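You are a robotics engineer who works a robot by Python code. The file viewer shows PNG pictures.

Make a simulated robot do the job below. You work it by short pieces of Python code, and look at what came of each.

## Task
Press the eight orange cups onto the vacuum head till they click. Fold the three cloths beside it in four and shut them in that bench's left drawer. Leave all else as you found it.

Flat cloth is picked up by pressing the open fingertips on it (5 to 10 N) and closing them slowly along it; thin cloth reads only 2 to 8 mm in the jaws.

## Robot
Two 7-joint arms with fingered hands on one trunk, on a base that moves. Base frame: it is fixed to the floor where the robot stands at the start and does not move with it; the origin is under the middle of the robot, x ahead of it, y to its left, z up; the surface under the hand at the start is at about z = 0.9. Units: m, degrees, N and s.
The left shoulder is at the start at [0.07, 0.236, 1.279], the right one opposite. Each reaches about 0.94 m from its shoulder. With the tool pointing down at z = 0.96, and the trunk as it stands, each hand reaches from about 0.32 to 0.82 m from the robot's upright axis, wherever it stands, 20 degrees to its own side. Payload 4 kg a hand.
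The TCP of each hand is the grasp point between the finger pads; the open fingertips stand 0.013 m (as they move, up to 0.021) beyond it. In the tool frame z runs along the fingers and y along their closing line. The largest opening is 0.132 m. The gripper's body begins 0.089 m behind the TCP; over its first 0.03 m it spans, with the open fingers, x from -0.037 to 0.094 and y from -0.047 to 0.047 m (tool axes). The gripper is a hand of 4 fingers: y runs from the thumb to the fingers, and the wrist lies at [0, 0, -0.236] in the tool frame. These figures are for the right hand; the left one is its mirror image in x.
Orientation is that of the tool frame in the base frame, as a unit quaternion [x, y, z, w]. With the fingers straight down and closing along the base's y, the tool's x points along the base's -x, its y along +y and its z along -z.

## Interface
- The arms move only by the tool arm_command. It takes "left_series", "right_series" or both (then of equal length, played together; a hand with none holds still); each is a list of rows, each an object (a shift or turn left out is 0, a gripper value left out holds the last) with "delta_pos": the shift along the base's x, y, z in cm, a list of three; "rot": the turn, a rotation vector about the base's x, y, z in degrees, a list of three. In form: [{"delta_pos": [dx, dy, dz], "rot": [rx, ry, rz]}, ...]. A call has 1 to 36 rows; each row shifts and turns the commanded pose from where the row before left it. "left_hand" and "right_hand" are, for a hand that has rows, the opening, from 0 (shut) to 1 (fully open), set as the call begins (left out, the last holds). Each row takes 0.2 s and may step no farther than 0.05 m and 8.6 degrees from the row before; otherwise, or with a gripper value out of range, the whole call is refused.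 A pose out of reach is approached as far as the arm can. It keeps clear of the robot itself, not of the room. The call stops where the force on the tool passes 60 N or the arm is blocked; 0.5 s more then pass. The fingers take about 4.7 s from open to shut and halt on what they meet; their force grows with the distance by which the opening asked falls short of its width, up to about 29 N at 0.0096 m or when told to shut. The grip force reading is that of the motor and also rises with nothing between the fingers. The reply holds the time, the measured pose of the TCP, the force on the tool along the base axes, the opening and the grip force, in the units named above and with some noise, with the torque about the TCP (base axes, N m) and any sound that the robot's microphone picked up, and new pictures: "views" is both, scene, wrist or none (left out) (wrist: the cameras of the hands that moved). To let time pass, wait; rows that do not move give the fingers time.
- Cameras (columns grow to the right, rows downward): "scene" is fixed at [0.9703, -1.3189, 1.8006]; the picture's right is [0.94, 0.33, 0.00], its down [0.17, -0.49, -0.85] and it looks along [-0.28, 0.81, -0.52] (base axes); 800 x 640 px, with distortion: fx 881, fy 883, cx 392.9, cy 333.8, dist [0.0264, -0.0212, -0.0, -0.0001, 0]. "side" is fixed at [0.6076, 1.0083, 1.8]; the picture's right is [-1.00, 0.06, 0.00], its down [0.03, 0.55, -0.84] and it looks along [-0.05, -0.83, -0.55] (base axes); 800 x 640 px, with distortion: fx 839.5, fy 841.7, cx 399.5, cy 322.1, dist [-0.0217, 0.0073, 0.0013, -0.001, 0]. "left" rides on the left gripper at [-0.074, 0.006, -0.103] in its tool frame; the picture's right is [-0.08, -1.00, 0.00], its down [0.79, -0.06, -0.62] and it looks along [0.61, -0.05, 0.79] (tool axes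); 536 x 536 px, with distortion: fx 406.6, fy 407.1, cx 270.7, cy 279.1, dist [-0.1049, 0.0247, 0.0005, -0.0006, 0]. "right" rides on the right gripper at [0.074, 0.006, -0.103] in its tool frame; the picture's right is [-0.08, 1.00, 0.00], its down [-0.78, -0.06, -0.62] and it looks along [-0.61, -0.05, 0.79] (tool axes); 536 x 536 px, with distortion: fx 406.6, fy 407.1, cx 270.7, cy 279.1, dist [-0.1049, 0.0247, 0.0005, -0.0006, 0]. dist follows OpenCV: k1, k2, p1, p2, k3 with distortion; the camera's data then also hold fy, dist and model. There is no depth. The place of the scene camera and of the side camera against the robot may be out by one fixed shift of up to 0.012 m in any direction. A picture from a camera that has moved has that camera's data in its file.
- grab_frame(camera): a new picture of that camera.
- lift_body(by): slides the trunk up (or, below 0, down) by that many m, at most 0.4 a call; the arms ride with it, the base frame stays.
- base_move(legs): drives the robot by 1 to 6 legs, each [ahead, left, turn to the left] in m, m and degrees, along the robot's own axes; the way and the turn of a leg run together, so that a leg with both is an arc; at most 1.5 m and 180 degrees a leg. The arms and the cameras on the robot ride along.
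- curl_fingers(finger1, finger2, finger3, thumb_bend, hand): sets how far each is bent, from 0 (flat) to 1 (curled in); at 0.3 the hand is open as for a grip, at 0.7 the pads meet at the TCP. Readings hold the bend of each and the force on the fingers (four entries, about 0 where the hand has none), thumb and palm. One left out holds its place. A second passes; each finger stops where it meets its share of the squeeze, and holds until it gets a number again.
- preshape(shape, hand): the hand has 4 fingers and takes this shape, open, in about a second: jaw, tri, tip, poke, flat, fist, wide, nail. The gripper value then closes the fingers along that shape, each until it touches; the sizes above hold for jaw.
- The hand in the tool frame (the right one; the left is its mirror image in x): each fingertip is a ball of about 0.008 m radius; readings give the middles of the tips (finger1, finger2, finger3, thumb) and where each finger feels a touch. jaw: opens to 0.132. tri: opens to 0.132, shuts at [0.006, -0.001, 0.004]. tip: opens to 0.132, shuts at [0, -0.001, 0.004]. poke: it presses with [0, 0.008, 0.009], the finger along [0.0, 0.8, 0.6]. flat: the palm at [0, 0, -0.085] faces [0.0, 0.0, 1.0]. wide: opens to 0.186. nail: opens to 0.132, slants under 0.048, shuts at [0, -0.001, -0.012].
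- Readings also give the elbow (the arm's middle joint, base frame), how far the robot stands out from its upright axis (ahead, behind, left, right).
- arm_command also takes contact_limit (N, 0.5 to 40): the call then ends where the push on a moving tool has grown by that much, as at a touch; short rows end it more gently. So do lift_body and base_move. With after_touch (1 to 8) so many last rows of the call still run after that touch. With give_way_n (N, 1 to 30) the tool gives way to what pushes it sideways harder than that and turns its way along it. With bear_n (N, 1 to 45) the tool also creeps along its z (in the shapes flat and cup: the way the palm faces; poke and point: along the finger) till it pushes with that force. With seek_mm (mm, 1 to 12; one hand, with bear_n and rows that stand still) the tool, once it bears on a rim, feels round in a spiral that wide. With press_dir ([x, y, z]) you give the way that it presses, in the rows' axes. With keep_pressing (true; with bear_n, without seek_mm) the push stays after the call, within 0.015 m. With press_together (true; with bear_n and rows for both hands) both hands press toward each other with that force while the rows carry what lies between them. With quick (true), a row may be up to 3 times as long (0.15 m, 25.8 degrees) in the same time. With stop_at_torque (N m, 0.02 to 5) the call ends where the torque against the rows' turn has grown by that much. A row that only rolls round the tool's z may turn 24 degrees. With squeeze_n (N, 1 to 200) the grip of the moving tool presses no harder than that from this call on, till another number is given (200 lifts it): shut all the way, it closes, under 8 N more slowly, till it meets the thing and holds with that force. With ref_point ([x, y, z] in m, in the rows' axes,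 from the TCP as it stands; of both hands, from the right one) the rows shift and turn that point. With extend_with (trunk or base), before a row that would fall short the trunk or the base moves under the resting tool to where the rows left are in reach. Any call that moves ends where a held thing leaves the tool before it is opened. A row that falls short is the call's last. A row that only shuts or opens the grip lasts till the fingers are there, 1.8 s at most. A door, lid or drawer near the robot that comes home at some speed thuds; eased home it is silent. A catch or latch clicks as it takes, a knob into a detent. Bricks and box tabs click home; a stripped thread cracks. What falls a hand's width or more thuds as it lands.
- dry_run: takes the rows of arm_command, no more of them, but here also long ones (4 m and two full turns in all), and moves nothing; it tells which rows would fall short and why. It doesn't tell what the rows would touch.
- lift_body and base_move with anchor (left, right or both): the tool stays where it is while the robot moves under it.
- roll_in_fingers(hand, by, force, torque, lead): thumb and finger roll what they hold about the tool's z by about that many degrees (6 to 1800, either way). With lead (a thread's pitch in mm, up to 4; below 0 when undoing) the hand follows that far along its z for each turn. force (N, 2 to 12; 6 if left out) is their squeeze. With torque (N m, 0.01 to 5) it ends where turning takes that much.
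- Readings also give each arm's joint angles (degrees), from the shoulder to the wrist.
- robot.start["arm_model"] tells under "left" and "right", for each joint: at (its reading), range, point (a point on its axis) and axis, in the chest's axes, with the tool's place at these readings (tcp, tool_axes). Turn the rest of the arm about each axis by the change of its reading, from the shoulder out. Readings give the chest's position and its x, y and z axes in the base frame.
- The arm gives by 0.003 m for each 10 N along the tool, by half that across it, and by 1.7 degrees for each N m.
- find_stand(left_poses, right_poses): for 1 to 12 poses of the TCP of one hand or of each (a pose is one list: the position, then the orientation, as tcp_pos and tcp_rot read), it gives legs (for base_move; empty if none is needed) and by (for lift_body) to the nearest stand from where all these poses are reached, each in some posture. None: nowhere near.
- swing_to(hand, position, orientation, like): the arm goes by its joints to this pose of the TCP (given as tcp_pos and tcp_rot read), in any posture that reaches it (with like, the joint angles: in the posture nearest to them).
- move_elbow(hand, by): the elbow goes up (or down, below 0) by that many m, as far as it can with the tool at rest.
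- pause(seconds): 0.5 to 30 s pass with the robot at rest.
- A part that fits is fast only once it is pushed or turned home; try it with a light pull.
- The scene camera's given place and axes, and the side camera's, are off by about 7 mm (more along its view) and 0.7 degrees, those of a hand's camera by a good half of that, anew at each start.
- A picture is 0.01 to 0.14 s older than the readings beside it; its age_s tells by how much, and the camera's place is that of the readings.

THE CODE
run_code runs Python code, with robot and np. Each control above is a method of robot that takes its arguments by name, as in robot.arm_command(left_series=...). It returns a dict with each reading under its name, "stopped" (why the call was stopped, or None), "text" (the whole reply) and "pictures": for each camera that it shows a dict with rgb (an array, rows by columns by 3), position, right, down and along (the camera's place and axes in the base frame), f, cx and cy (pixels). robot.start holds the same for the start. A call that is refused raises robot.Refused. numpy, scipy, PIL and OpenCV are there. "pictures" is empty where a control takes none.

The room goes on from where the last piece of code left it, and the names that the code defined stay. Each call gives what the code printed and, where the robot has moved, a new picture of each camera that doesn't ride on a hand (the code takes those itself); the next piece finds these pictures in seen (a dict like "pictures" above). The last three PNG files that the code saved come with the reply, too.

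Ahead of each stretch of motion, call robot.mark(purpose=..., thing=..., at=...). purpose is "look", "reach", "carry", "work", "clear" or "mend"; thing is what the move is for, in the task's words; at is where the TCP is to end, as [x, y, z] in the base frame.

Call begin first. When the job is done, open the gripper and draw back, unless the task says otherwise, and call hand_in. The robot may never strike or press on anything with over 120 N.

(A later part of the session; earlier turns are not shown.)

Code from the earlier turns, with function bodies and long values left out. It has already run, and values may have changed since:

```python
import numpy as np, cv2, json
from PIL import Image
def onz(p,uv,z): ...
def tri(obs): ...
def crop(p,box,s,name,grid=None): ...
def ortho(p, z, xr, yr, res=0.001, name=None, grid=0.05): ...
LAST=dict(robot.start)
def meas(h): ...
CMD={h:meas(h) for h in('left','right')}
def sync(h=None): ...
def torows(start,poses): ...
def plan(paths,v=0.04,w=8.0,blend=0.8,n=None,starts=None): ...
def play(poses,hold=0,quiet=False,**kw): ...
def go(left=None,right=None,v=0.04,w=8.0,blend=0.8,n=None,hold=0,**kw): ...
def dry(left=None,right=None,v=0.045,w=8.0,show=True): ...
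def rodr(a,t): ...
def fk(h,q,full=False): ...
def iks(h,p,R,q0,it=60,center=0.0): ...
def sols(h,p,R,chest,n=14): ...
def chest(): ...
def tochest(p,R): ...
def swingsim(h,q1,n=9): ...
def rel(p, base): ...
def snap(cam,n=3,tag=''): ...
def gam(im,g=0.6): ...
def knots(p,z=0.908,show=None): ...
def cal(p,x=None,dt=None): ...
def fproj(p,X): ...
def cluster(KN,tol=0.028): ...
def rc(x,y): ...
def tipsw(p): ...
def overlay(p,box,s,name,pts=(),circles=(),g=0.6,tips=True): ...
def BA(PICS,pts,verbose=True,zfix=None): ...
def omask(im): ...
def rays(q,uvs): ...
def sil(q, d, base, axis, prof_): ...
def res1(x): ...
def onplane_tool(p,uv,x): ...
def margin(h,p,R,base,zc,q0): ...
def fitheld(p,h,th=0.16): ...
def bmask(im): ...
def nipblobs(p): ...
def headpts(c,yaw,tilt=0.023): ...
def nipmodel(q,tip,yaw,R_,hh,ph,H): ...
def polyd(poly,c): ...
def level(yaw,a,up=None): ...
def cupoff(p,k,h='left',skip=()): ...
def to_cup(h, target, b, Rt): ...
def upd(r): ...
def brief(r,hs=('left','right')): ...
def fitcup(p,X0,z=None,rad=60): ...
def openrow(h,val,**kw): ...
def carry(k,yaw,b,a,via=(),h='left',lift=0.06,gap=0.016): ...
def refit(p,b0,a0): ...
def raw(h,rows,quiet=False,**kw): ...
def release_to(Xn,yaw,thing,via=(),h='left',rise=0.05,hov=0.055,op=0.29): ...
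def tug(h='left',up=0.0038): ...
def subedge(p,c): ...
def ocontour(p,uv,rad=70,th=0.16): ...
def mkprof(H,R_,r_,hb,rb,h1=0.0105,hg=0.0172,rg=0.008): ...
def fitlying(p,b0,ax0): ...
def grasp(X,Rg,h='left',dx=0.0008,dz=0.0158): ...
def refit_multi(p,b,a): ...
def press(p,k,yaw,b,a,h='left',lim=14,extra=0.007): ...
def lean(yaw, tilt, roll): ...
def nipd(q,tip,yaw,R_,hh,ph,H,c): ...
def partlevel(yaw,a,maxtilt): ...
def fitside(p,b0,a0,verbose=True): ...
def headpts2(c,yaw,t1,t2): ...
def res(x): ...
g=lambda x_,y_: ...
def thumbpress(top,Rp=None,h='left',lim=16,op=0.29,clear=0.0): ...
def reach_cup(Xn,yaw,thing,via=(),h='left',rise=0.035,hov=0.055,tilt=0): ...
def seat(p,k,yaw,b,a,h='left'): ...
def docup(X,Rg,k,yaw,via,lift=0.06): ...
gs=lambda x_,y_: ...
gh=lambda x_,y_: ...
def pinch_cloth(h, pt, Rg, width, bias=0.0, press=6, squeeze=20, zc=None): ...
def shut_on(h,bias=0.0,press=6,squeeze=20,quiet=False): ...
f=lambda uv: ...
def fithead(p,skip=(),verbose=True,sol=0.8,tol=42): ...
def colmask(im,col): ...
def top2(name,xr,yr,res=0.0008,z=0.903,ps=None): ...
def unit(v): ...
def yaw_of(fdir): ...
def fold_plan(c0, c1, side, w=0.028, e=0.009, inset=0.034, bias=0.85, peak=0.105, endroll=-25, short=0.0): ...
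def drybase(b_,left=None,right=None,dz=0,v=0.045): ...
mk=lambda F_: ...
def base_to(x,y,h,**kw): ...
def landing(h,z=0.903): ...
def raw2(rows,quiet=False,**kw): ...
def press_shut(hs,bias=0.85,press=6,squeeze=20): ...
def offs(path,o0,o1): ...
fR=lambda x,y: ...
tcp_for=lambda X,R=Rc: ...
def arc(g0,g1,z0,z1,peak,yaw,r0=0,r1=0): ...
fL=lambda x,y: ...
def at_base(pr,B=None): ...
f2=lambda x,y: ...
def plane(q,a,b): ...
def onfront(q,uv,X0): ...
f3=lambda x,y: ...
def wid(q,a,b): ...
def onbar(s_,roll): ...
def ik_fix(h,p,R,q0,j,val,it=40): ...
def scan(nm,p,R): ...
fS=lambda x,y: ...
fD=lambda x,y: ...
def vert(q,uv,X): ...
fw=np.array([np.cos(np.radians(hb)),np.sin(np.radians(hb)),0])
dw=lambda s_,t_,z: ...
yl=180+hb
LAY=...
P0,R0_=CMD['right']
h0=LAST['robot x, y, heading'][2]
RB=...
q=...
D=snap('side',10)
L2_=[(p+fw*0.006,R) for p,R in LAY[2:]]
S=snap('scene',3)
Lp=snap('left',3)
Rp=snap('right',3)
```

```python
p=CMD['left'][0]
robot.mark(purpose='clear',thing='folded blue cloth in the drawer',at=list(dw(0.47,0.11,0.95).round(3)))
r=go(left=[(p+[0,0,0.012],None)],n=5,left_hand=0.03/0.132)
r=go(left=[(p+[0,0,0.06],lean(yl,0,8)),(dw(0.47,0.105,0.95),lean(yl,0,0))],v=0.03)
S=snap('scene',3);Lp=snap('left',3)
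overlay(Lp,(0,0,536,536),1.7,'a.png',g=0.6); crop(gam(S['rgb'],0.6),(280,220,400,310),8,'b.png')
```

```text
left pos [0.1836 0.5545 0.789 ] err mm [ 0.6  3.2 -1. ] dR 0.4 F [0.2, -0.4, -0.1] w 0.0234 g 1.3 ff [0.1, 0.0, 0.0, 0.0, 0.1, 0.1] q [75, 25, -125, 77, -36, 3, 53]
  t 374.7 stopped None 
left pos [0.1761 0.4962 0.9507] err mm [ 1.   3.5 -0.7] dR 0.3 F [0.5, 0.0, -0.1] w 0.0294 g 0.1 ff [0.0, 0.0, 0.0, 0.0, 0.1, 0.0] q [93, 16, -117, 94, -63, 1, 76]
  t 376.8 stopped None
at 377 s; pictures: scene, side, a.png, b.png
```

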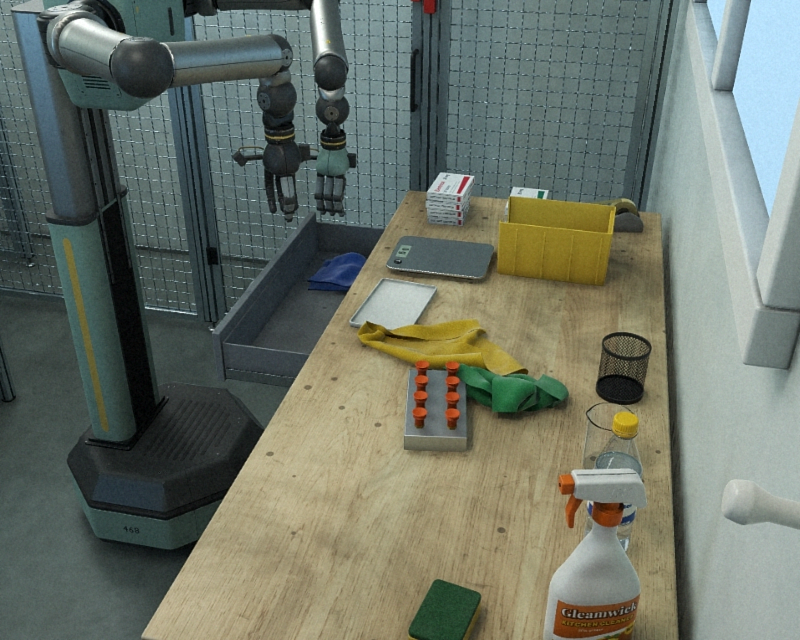

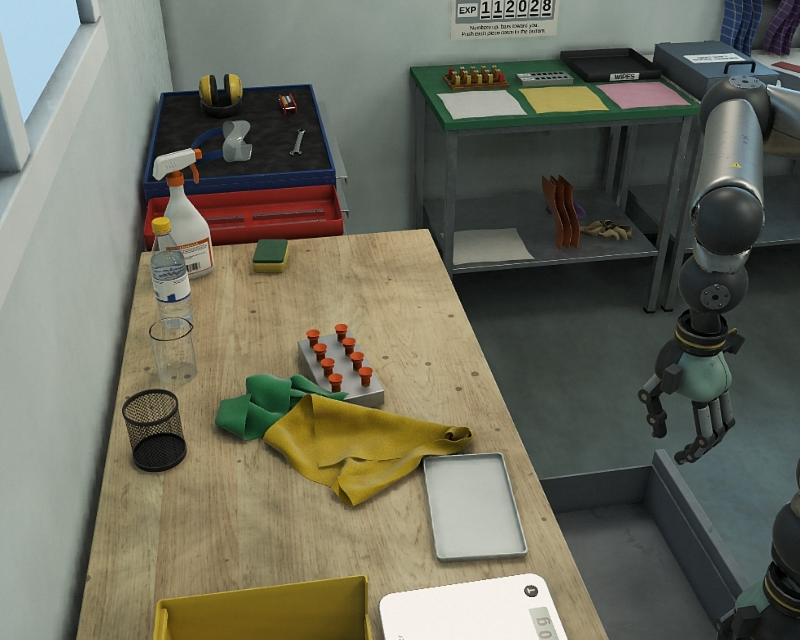

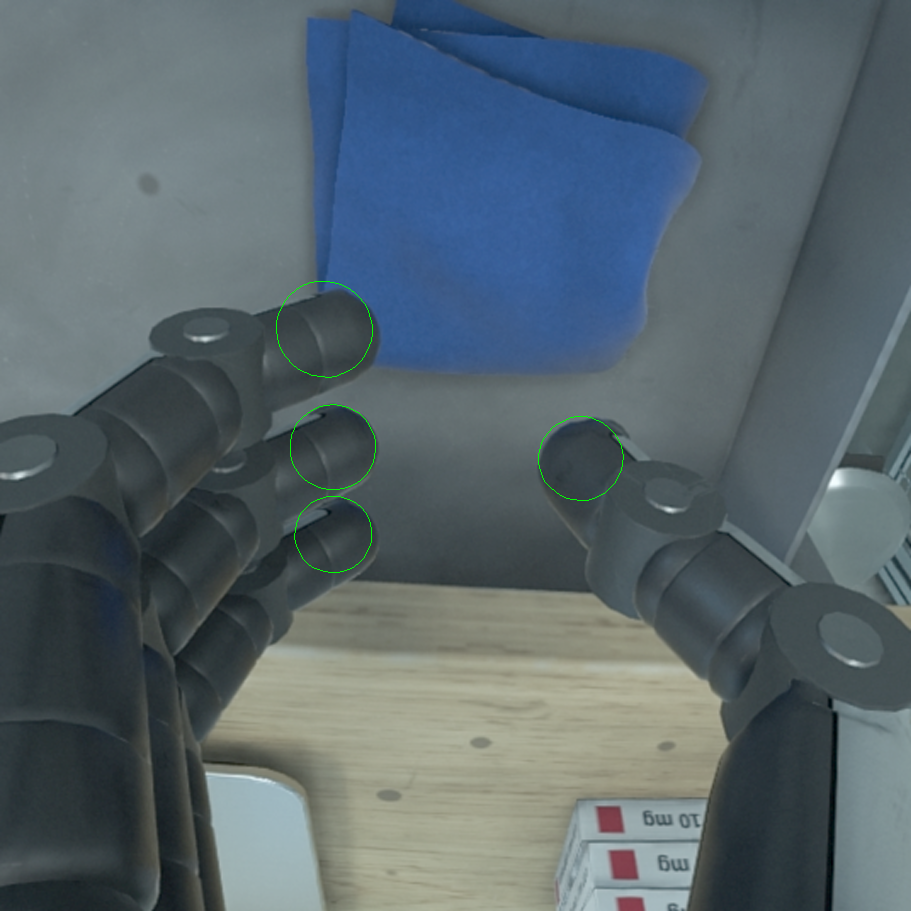

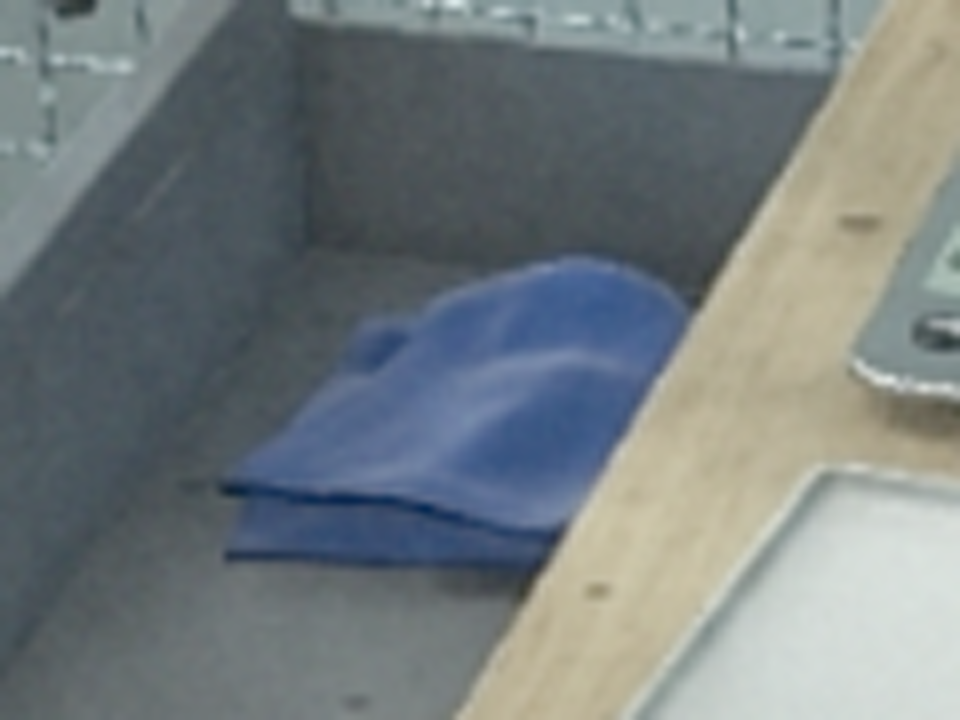

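```python
S=snap('scene',12); qS=cal(S); qL=cal(Lp); fS=lambda x,y:(280+(x+.5)/8-.5,220+(y+.5)/8-.5)
crop(gam(S['rgb'],0.5),(295,240,375,300),14,'b.png',5)
print('c2',tri([(qS,fS(226,556)),(qL,fL(307,17))]))
print('c1',tri([(qS,fS(220,486)),(qL,fL(352,11))]))
print('spine outer near',tri([(qS,fS(425,305)),(qL,fL(700,152))]))
print('spine inner near',tri([(qS,fS(362,325)),(qL,fL(708,78))]))
for uv in [(650,270),(646,320),(600,370)]:
    print(uv,[ (z,np.round((fproj(qS,onz(qL,fL(*uv),z))[0]-[280,220])*8).tolist()) for z in (0.77,0.78,0.79,0.80,0.81)])
ortho(dict(qL,rgb=gam(Lp['rgb'],0.6)),0.765,(0.05,0.33),(0.38,0.66),0.0004,'a.png',0.05);
```

```text
c2 (array([0.12424284, 0.42895943, 0.74941338]), [0.0011, 0.0011])
c1 (array([0.11701737, 0.44675545, 0.76397774]), [0.0029, 0.0029])
spine outer near (array([0.13587506, 0.58020478, 0.77092288]), [0.0086, 0.0086])
spine inner near (array([0.11209964, 0.57943037, 0.75872305]), [0.0072, 0.0072])
(650, 270) [(0.77, [611.0, 318.0]), (0.78, [597.0, 293.0]), (0.79, [583.0, 268.0]), (0.8, [568.0, 243.0]), (0.81, [554.0, 218.0])]
(646, 320) [(0.77, [682.0, 321.0]), (0.78, [666.0, 296.0]), (0.79, [649.0, 271.0]), (0.8, [633.0, 246.0]), (0.81, [616.0, 220.0])]
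(600, 370) [(0.77, [749.0, 352.0]), (0.78, [730.0, 325.0]), (0.79, [711.0, 299.0]), (0.8, [692.0, 273.0]), (0.81, [673.0, 246.0])]
at 377 s; pictures: b.png, a.png
```

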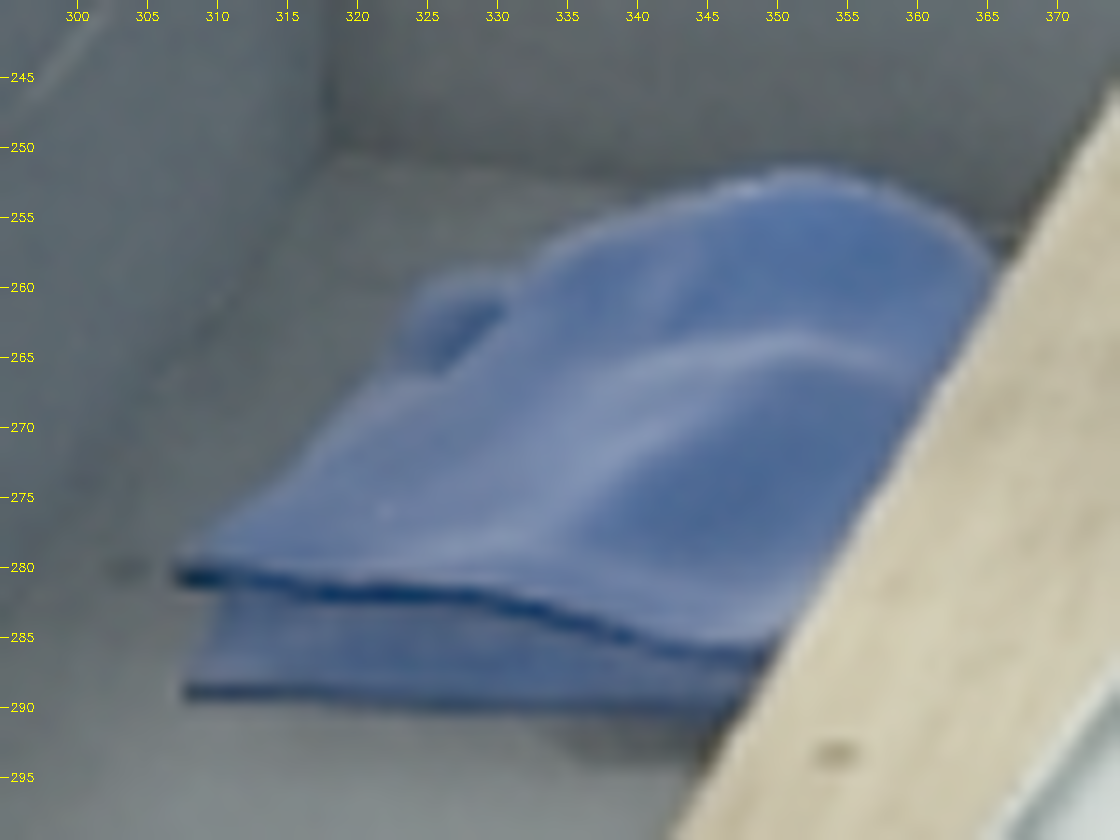

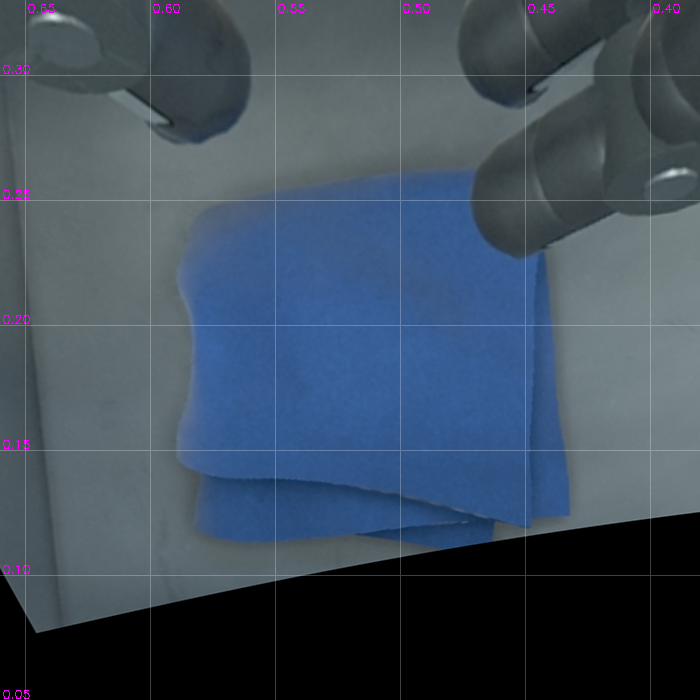

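```python
robot.mark(purpose='work',thing='pat the folded blue cloth flat',at=[0.19,0.533,0.775])
r=go(left=[(np.array([0.188,0.53,0.86]),lean(yl,0,0)),(np.array([0.19,0.533,0.805]),None)],v=0.03,quiet=True)
r=go(left=[(np.array([0.19,0.533,0.768]),None)],v=0.005,contact_limit=3.5)
sync('left'); Lp0=snap('left',1)
robot.mark(purpose='clear',thing='folded blue cloth in the drawer',at=list(dw(0.47,0.105,0.95).round(3)))
r=go(left=[(CMD['left'][0]+[0,0,0.06],None),(dw(0.47,0.105,0.95),lean(yl,0,0))],v=0.035)
S=snap('scene',6);Lp=snap('left',3)
Image.fromarray(np.hstack([overlay(Lp0,(0,0,536,536),1.5,None,g=0.6),overlay(Lp,(0,0,536,536),1.5,None,g=0.6)])).save('a.png'); crop(gam(S['rgb'],0.5),(295,240,375,300),14,'b.png',5);
```

```text
left pos [0.1895 0.5295 0.7777] err mm [ 0.5  3.5 -9.7] dR 0.3 F [0.1, 0.3, 3.2] w 0.0291 g 0.2 ff [0.0, 0.0, 0.0, 0.1, 0.0, 0.0] q [74, 11, -124, 68, -50, -3, 59]
  t 381.0 stopped stopped in row 9 (left hand): the force on the tool changed by as much as was asked; the commanded pose now lies on the row's line, as far along as the tool got stopped in row 9 (left hand): the force on the tool changed by as much as was asked; the commanded pose now lies on the row's line, as far along as the tool got
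left pos [0.1771 0.4994 0.9491] err mm [0.  0.3 0.9] dR 0.2 F [0.2, 0.0, 0.0] w 0.0303 g 0.2 ff [0.0, 0.0, 0.1, 0.0, 0.1, 0.0] q [91, 18, -114, 93, -66, -1, 74]
  t 382.9 stopped None
at 383 s; pictures: scene, side, a.png, b.png
```

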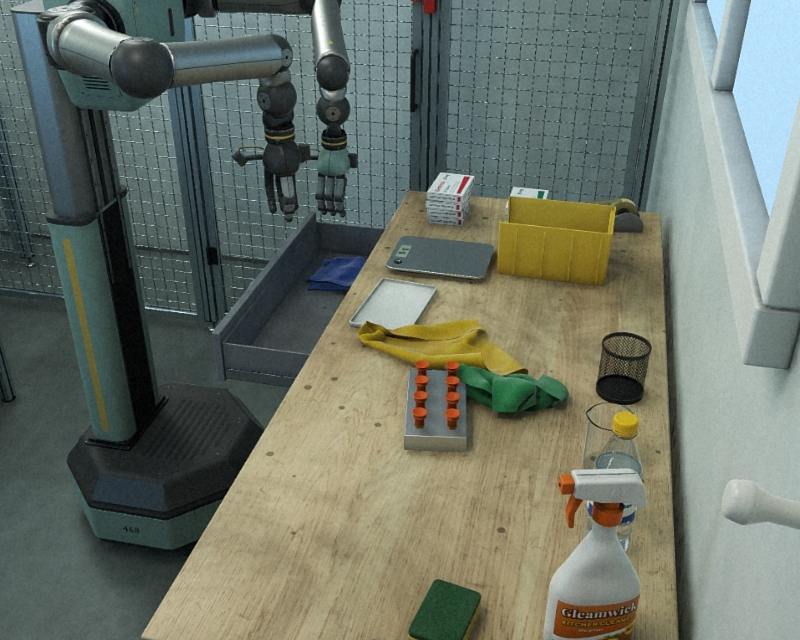

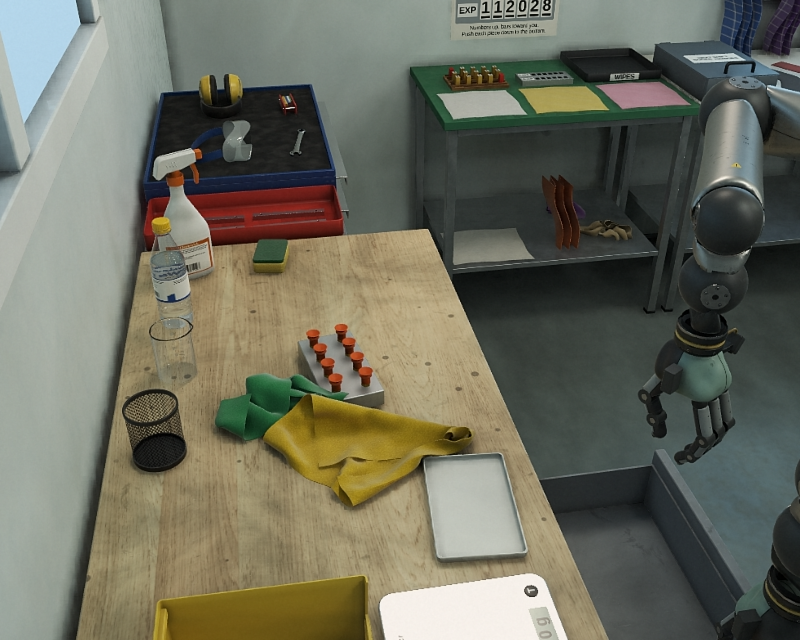

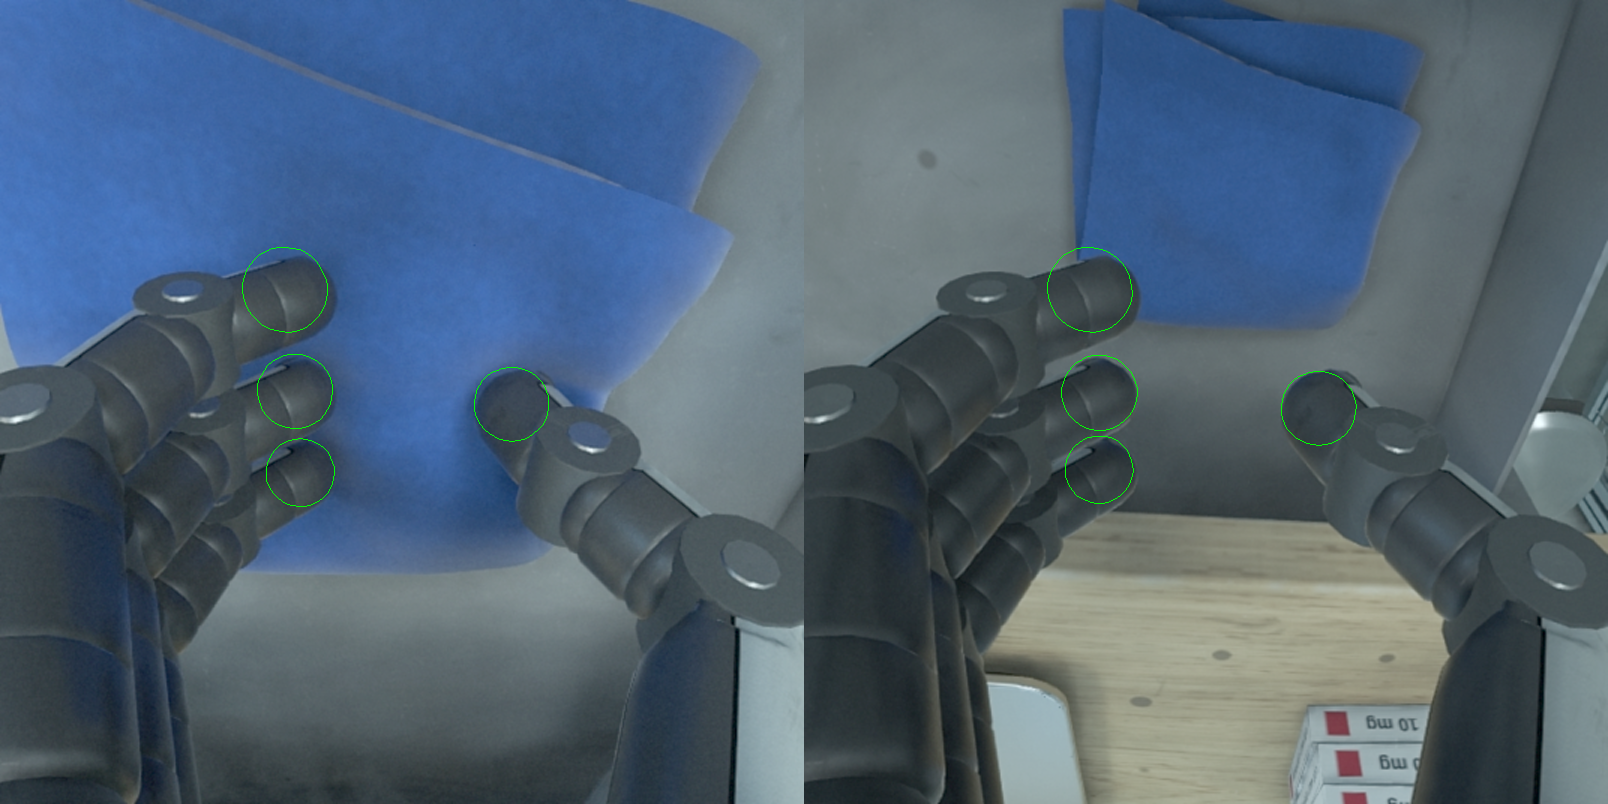

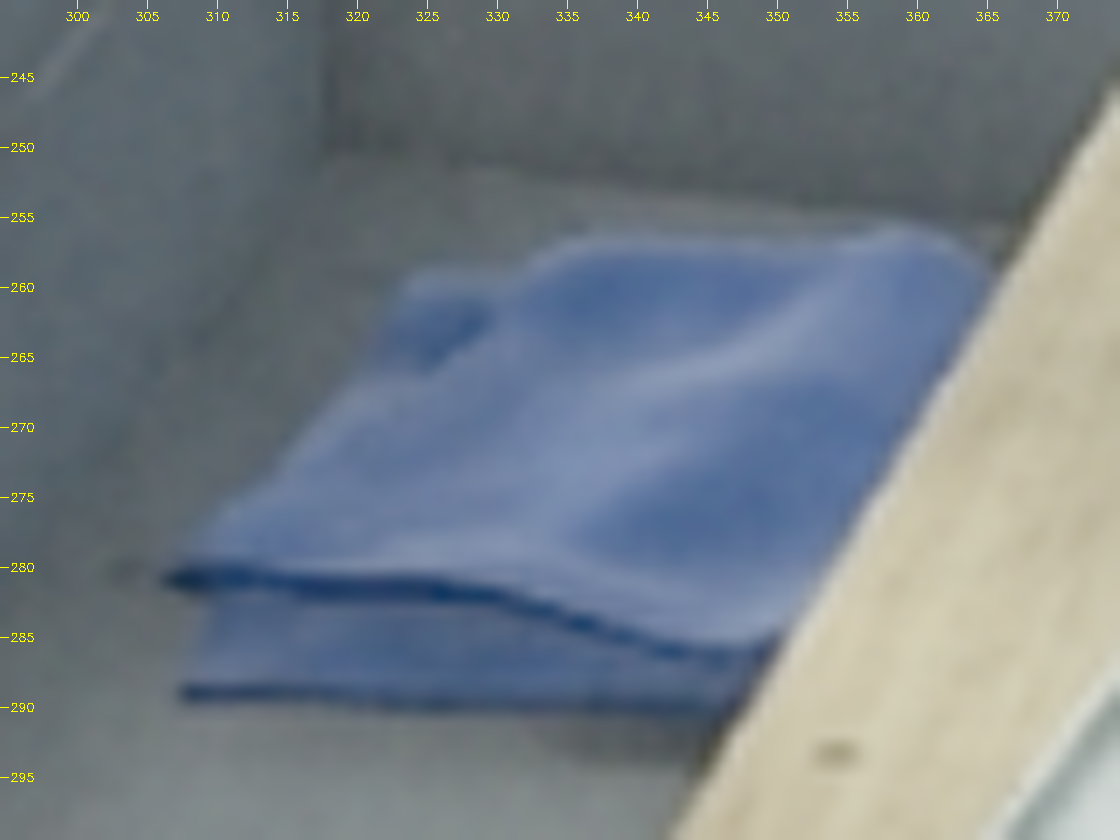

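```python
qS,qD=cal(S),cal(snap('side',6))
fS7=lambda x,y:(345+(x+.5)/7-.5,300+(y+.5)/7-.5); fD6=lambda x,y:(205+(x+.5)/6-.5,360+(y+.5)/6-.5)
print('c1 tip',tri([(qS,fS7(151,148)),(qD,fD6(1500,490))]))
print('left wing corner',tri([(qS,fS7(985,228)),(qD,fD6(684,643))]))
print('right wing fold top',tri([(qS,fS7(952,368)),(qD,fD6(630,205))]))
BC_=(0.06,-0.13,6.0); zc=LAST['chest position'][2]
qa=np.array(LAST['left_joint angles'],float); qb=np.array(LAST['right_joint angles'],float)
def chk(h,lst,B=BC_,q=None,z=None):
    q=np.array(LAST[h+'_joint angles'],float) if q is None else q
    for nm,p,R in lst:
        m,q=margin(h,np.array(p,float),R,B,z or zc,q); print(h,nm,round(m),np.round(q).astype(int).tolist())
for tl in (0,25,40):
    print('tilt',tl,lean(96,tl,0).apply([0,0,1]).round(2),lean(276,tl,0).apply([0,0,1]).round(2))
chk('left',[('c1',[0.425,0.03,0.95],lean(96,0,0)),('up',[0.47,-0.02,1.25],lean(96,-35,0)),('curt',[0.40,0.0,1.19],lean(96,-35,0)),('far',[0.54,0.01,1.06],lean(96,-35,0)),('near',[0.41,0.0,0.93],lean(96,-25,0))])
chk('left',[('c1',[0.425,0.03,0.95],lean(96,0,0)),('up',[0.47,-0.02,1.25],lean(96,35,0)),('curt',[0.40,0.0,1.19],lean(96,35,0)),('far',[0.54,0.01,1.06],lean(96,35,0)),('near',[0.41,0.0,0.93],lean(96,25,0))])
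chk('left',[('hi',[0.4,0.0,1.1],lean(186,0,0)),('slot2 up',dw(0.22,0.115,0.95),lean(186,0,10)),('slot2',dw(0.35,0.115,0.78),lean(186,0,14)),('slot3',dw(0.17,0.115,0.78),lean(186,0,14)),('slot3 up',dw(0.05,0.115,0.92),lean(186,0,14))])
```

```text
c1 tip (array([0.44498973, 0.04165002, 0.92974917]), [0.0137, 0.0137])
left wing corner (array([0.66251477, 0.08620142, 0.92722474]), [0.0055, 0.0055])
right wing fold top (array([ 0.68052832, -0.04212184,  0.96413732]), [0.0011, 0.0011])
tilt 0 [ 0.  0. -1.] [ 0.  0. -1.]
tilt 25 [ 0.04 -0.42 -0.91] [-0.04  0.42 -0.91]
tilt 40 [ 0.07 -0.64 -0.77] [-0.07  0.64 -0.77]
left c1 21 [94, 27, -121, 121, -63, -11, 1]
left up 4 [149, -19, -130, 102, -69, 56, -1]
left curt 10 [143, -13, -121, 119, -67, 46, 19]
left far 5 [112, -17, -135, 84, -79, 29, -4]
left near 11 [95, -7, -130, 105, -73, 4, 19]
left c1 21 [94, 27, -121, 121, -63, -11, 1]
left up 16 [114, 54, -96, 128, -55, 26, -2]
left curt 1 [106, 65, -94, 143, -55, 17, -3]
left far 34 [88, 51, -99, 110, -50, 12, -29]
left near 21 [69, 51, -101, 123, -49, -15, -29]
left hi 9 [120, 23, -117, 135, -61, 10, 108]
left slot2 up 3 [52, 104, -96, 141, -48, -17, 26]
left slot2 46 [30, 88, -99, 98, -21, 5, 4]
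left slot3 27 [23, 78, -91, 117, -24, -22, 15]
left slot3 up -1 [-9, 57, -28, 144, -84, -41, 53]
at 383 s; pictures: none, as the robot has not moved
```

```python
BC_=(0.0,-0.12,6.0); h0=LAST['robot x, y, heading'][2]
tgt=np.array([0.435,0.04,1.06])
robot.mark(purpose='reach',thing='standing corner of the yellow cloth',at=list(tgt))
pth=[(rel(tgt,BC_),lean(96+h0-6,0,0))]
r=dry(left=pth); assert 'every row' in r['text']
r=go(left=pth,v=0.035,w=8,left_hand=0.04/0.132)
r=base_to(*BC_)
S=snap('scene',4);D=snap('side',4);Lp=snap('left',4);Rp=snap('right',4)
Image.fromarray(np.hstack([overlay(Lp,(0,0,536,536),1.7,None,g=0.7,pts=landing('left',0.94)),overlay(Rp,(0,0,536,536),1.7,None,g=0.7)])).save('a.png'); print(meas('left')[0],meas('right')[0])
```

```text
DRY: every row is in reach
left fingertips at the last pose, as now bent (base frame): [[0.091, 0.552, 1.054], [0.094, 0.529, 1.054], [0.096, 0.506, 1.053], [0.141, 0.535, 1.055]]
left pos [0.1171 0.5318 1.0591] err mm [-0.1 -0.4  0.9] dR 0.3 F [0.3, 0.0, 0.1] w 0.0399 g 0.1 ff [0.0, 0.0, 0.1, 0.0, 0.0, 0.0] q [111, 26, -119, 116, -64, 8, -2]
  t 385.9 stopped None 
base [-0.0078, -0.1287, 5.8] None
[0.4296 0.0297 1.0592] [ 0.4919 -0.3006  1.0603]
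at 389 s; pictures: scene, side, a.png
```

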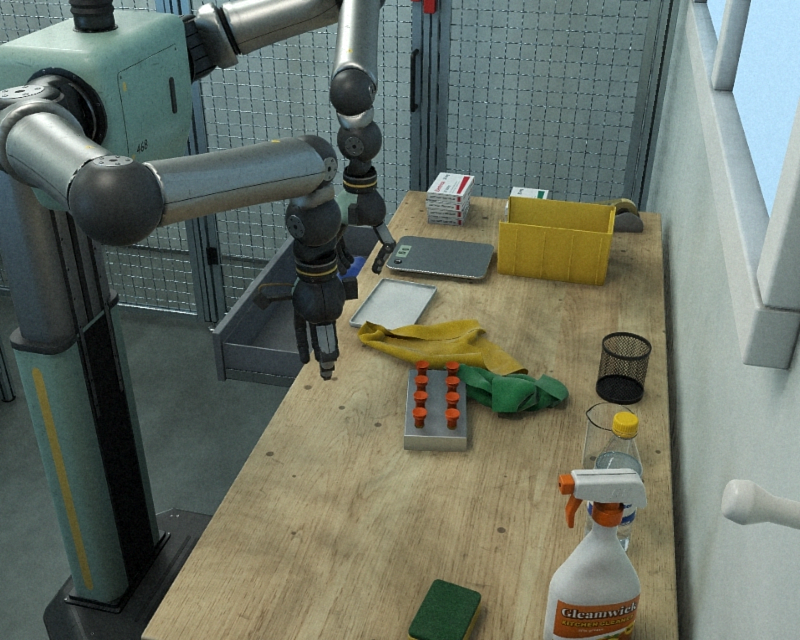

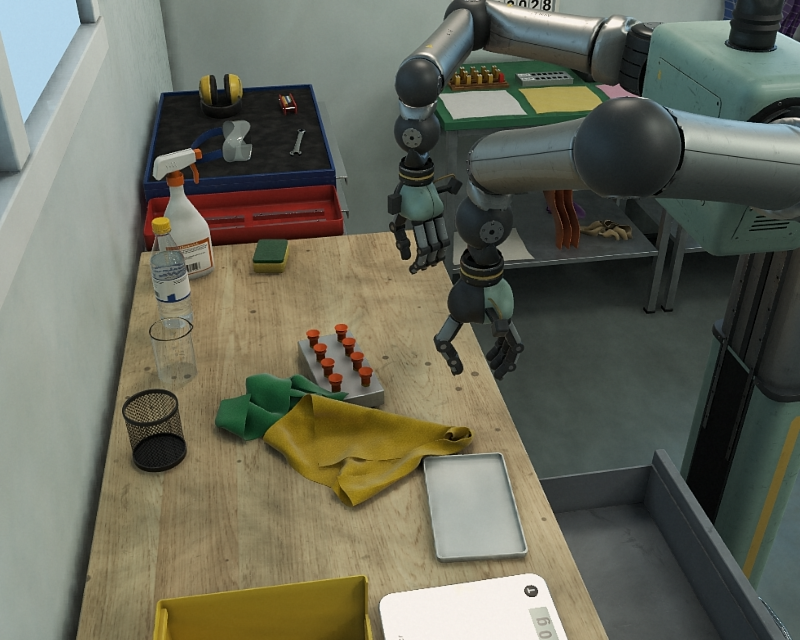

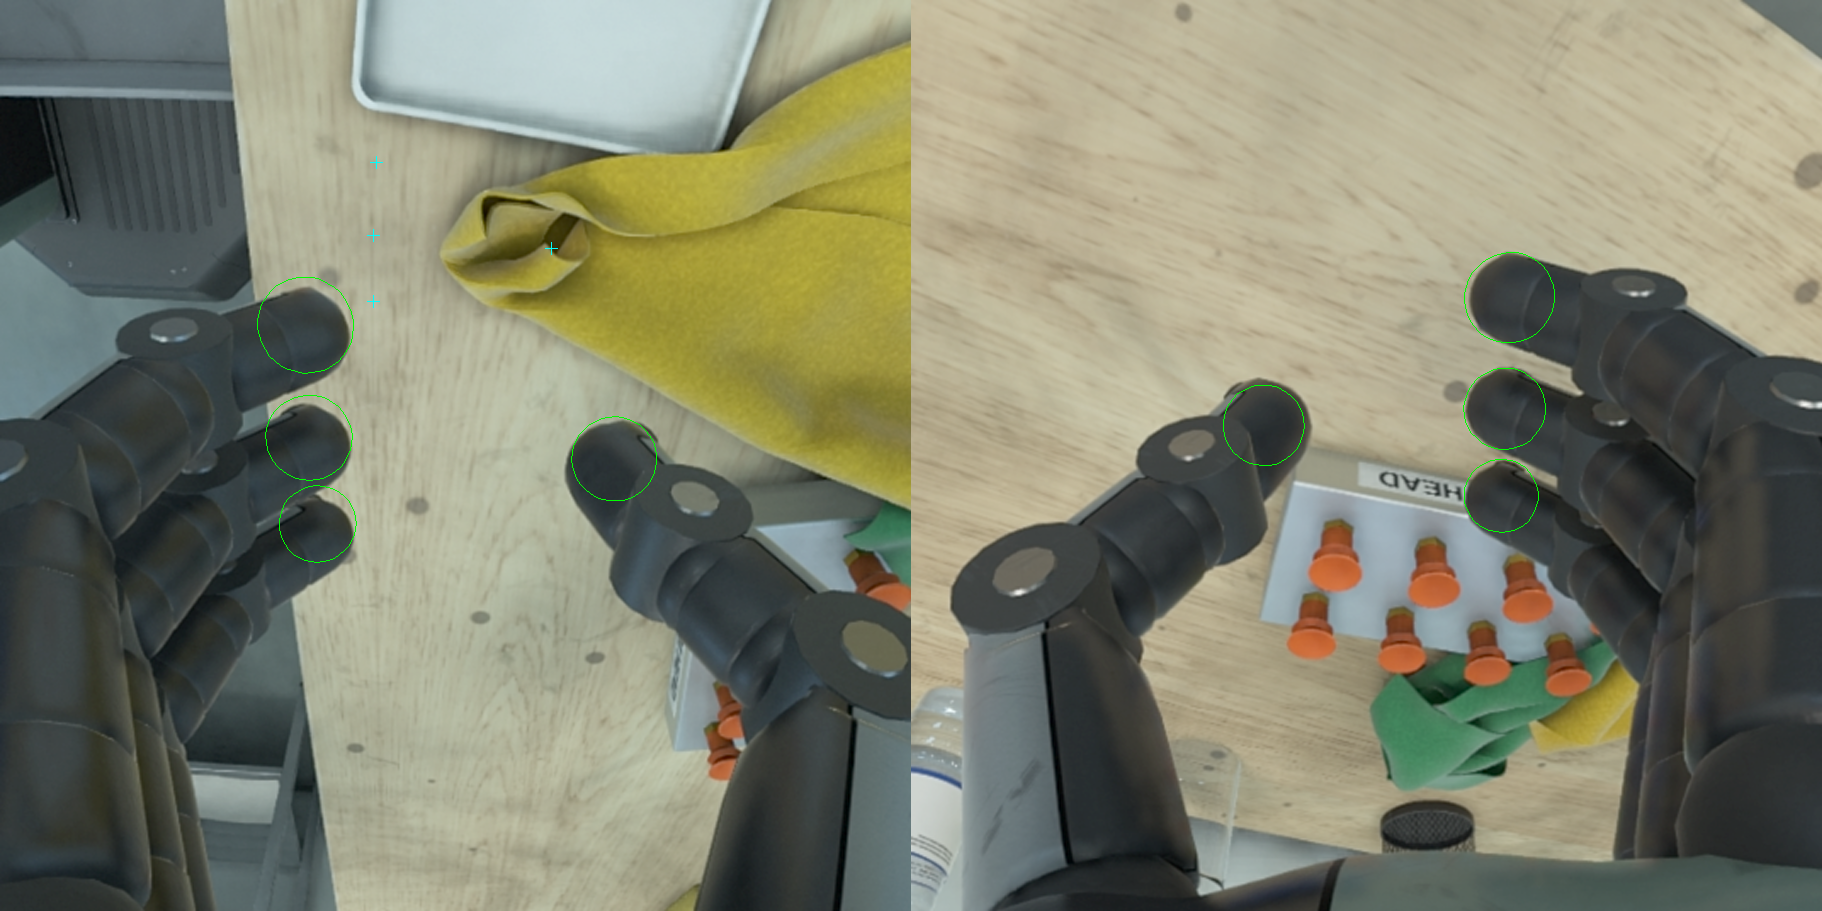

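```python
Lp=snap('left',8)
a=crop(gam(Lp['rgb'],0.8),(245,85,405,205),7,'a.png',10)
b=crop(gam(snap('scene',10)['rgb'],0.7),(352,312,412,357),16,'b.png',5); c=crop(gam(snap('side',10)['rgb'],0.7),(420,412,480,457),16,'b.png',5)
Image.fromarray(np.hstack([b,c])).save('b.png')
```

```text
at 389 s; pictures: a.png, b.png
```

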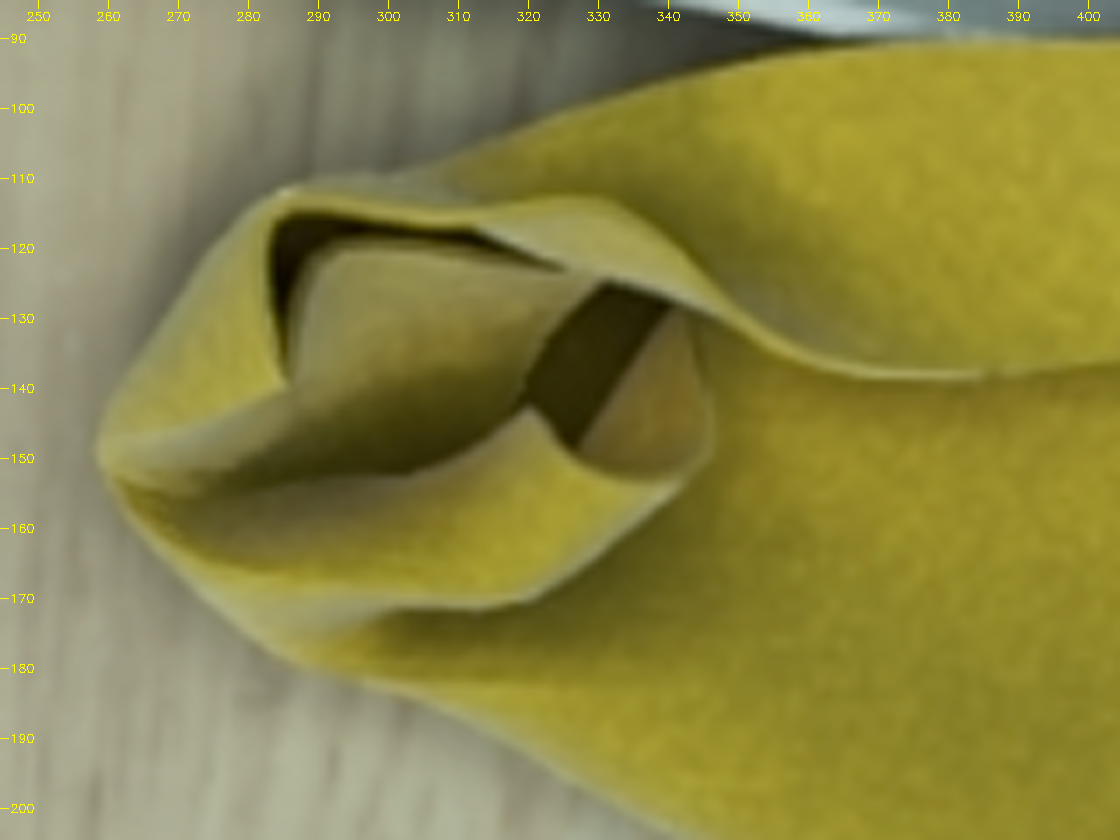

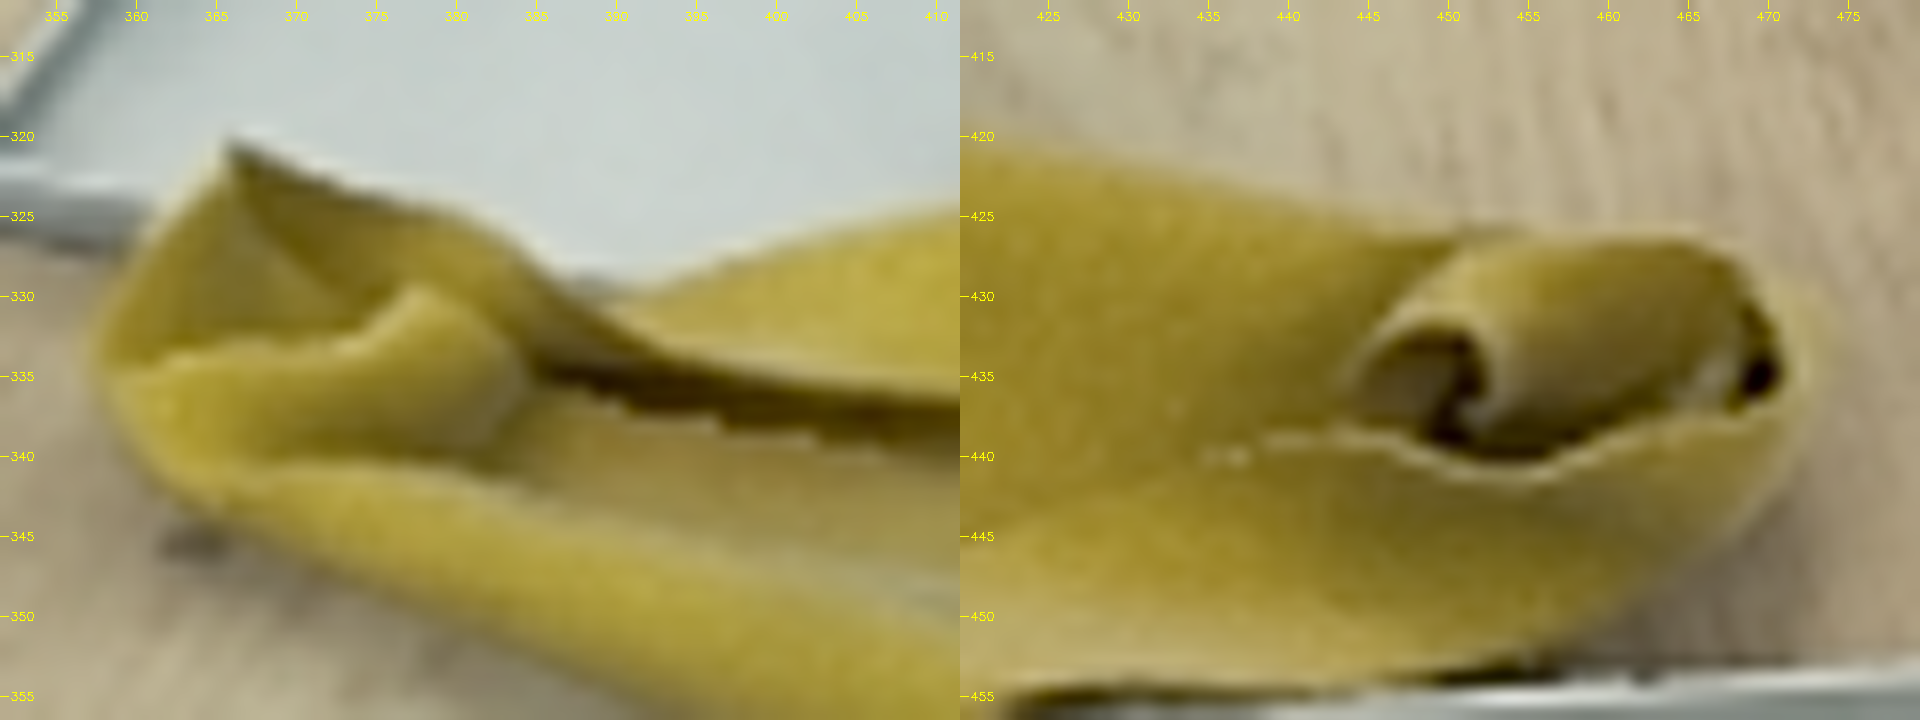

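```python
tgt=np.array([0.635,0.095,1.03])
robot.mark(purpose='reach',thing='free corner of the yellow cloth',at=list(tgt))
pth=[(tgt,lean(100,0,0))]
r=dry(left=pth); assert 'every row' in r['text']
r=go(left=pth,v=0.035)
S=snap('scene',8);D=snap('side',8);Lp=snap('left',6)
overlay(Lp,(0,0,536,536),1.9,'a.png',g=0.8,pts=landing('left',0.93))
b=crop(gam(S['rgb'],0.7),(440,305,520,365),12,'b.png',5); c=crop(gam(D['rgb'],0.7),(300,445,380,505),12,'b.png',5)
Image.fromarray(np.hstack([b,c])).save('b.png')
```

```text
DRY: every row is in reach
left fingertips at the last pose, as now bent (base frame): [[0.604, 0.111, 1.025], [0.608, 0.089, 1.025], [0.612, 0.066, 1.024], [0.665, 0.099, 1.026]]
left pos [0.6352 0.0936 1.0296] err mm [-0.2  1.4  0.4] dR 0.2 F [-0.1, 0.0, 0.0] w 0.0399 g 0.0 ff [0.0, 0.1, 0.1, 0.1, 0.0, 0.1] q [101, 12, -126, 62, -64, 25, -34]
  t 392.2 stopped None
at 392 s; pictures: scene, side, a.png, b.png
```

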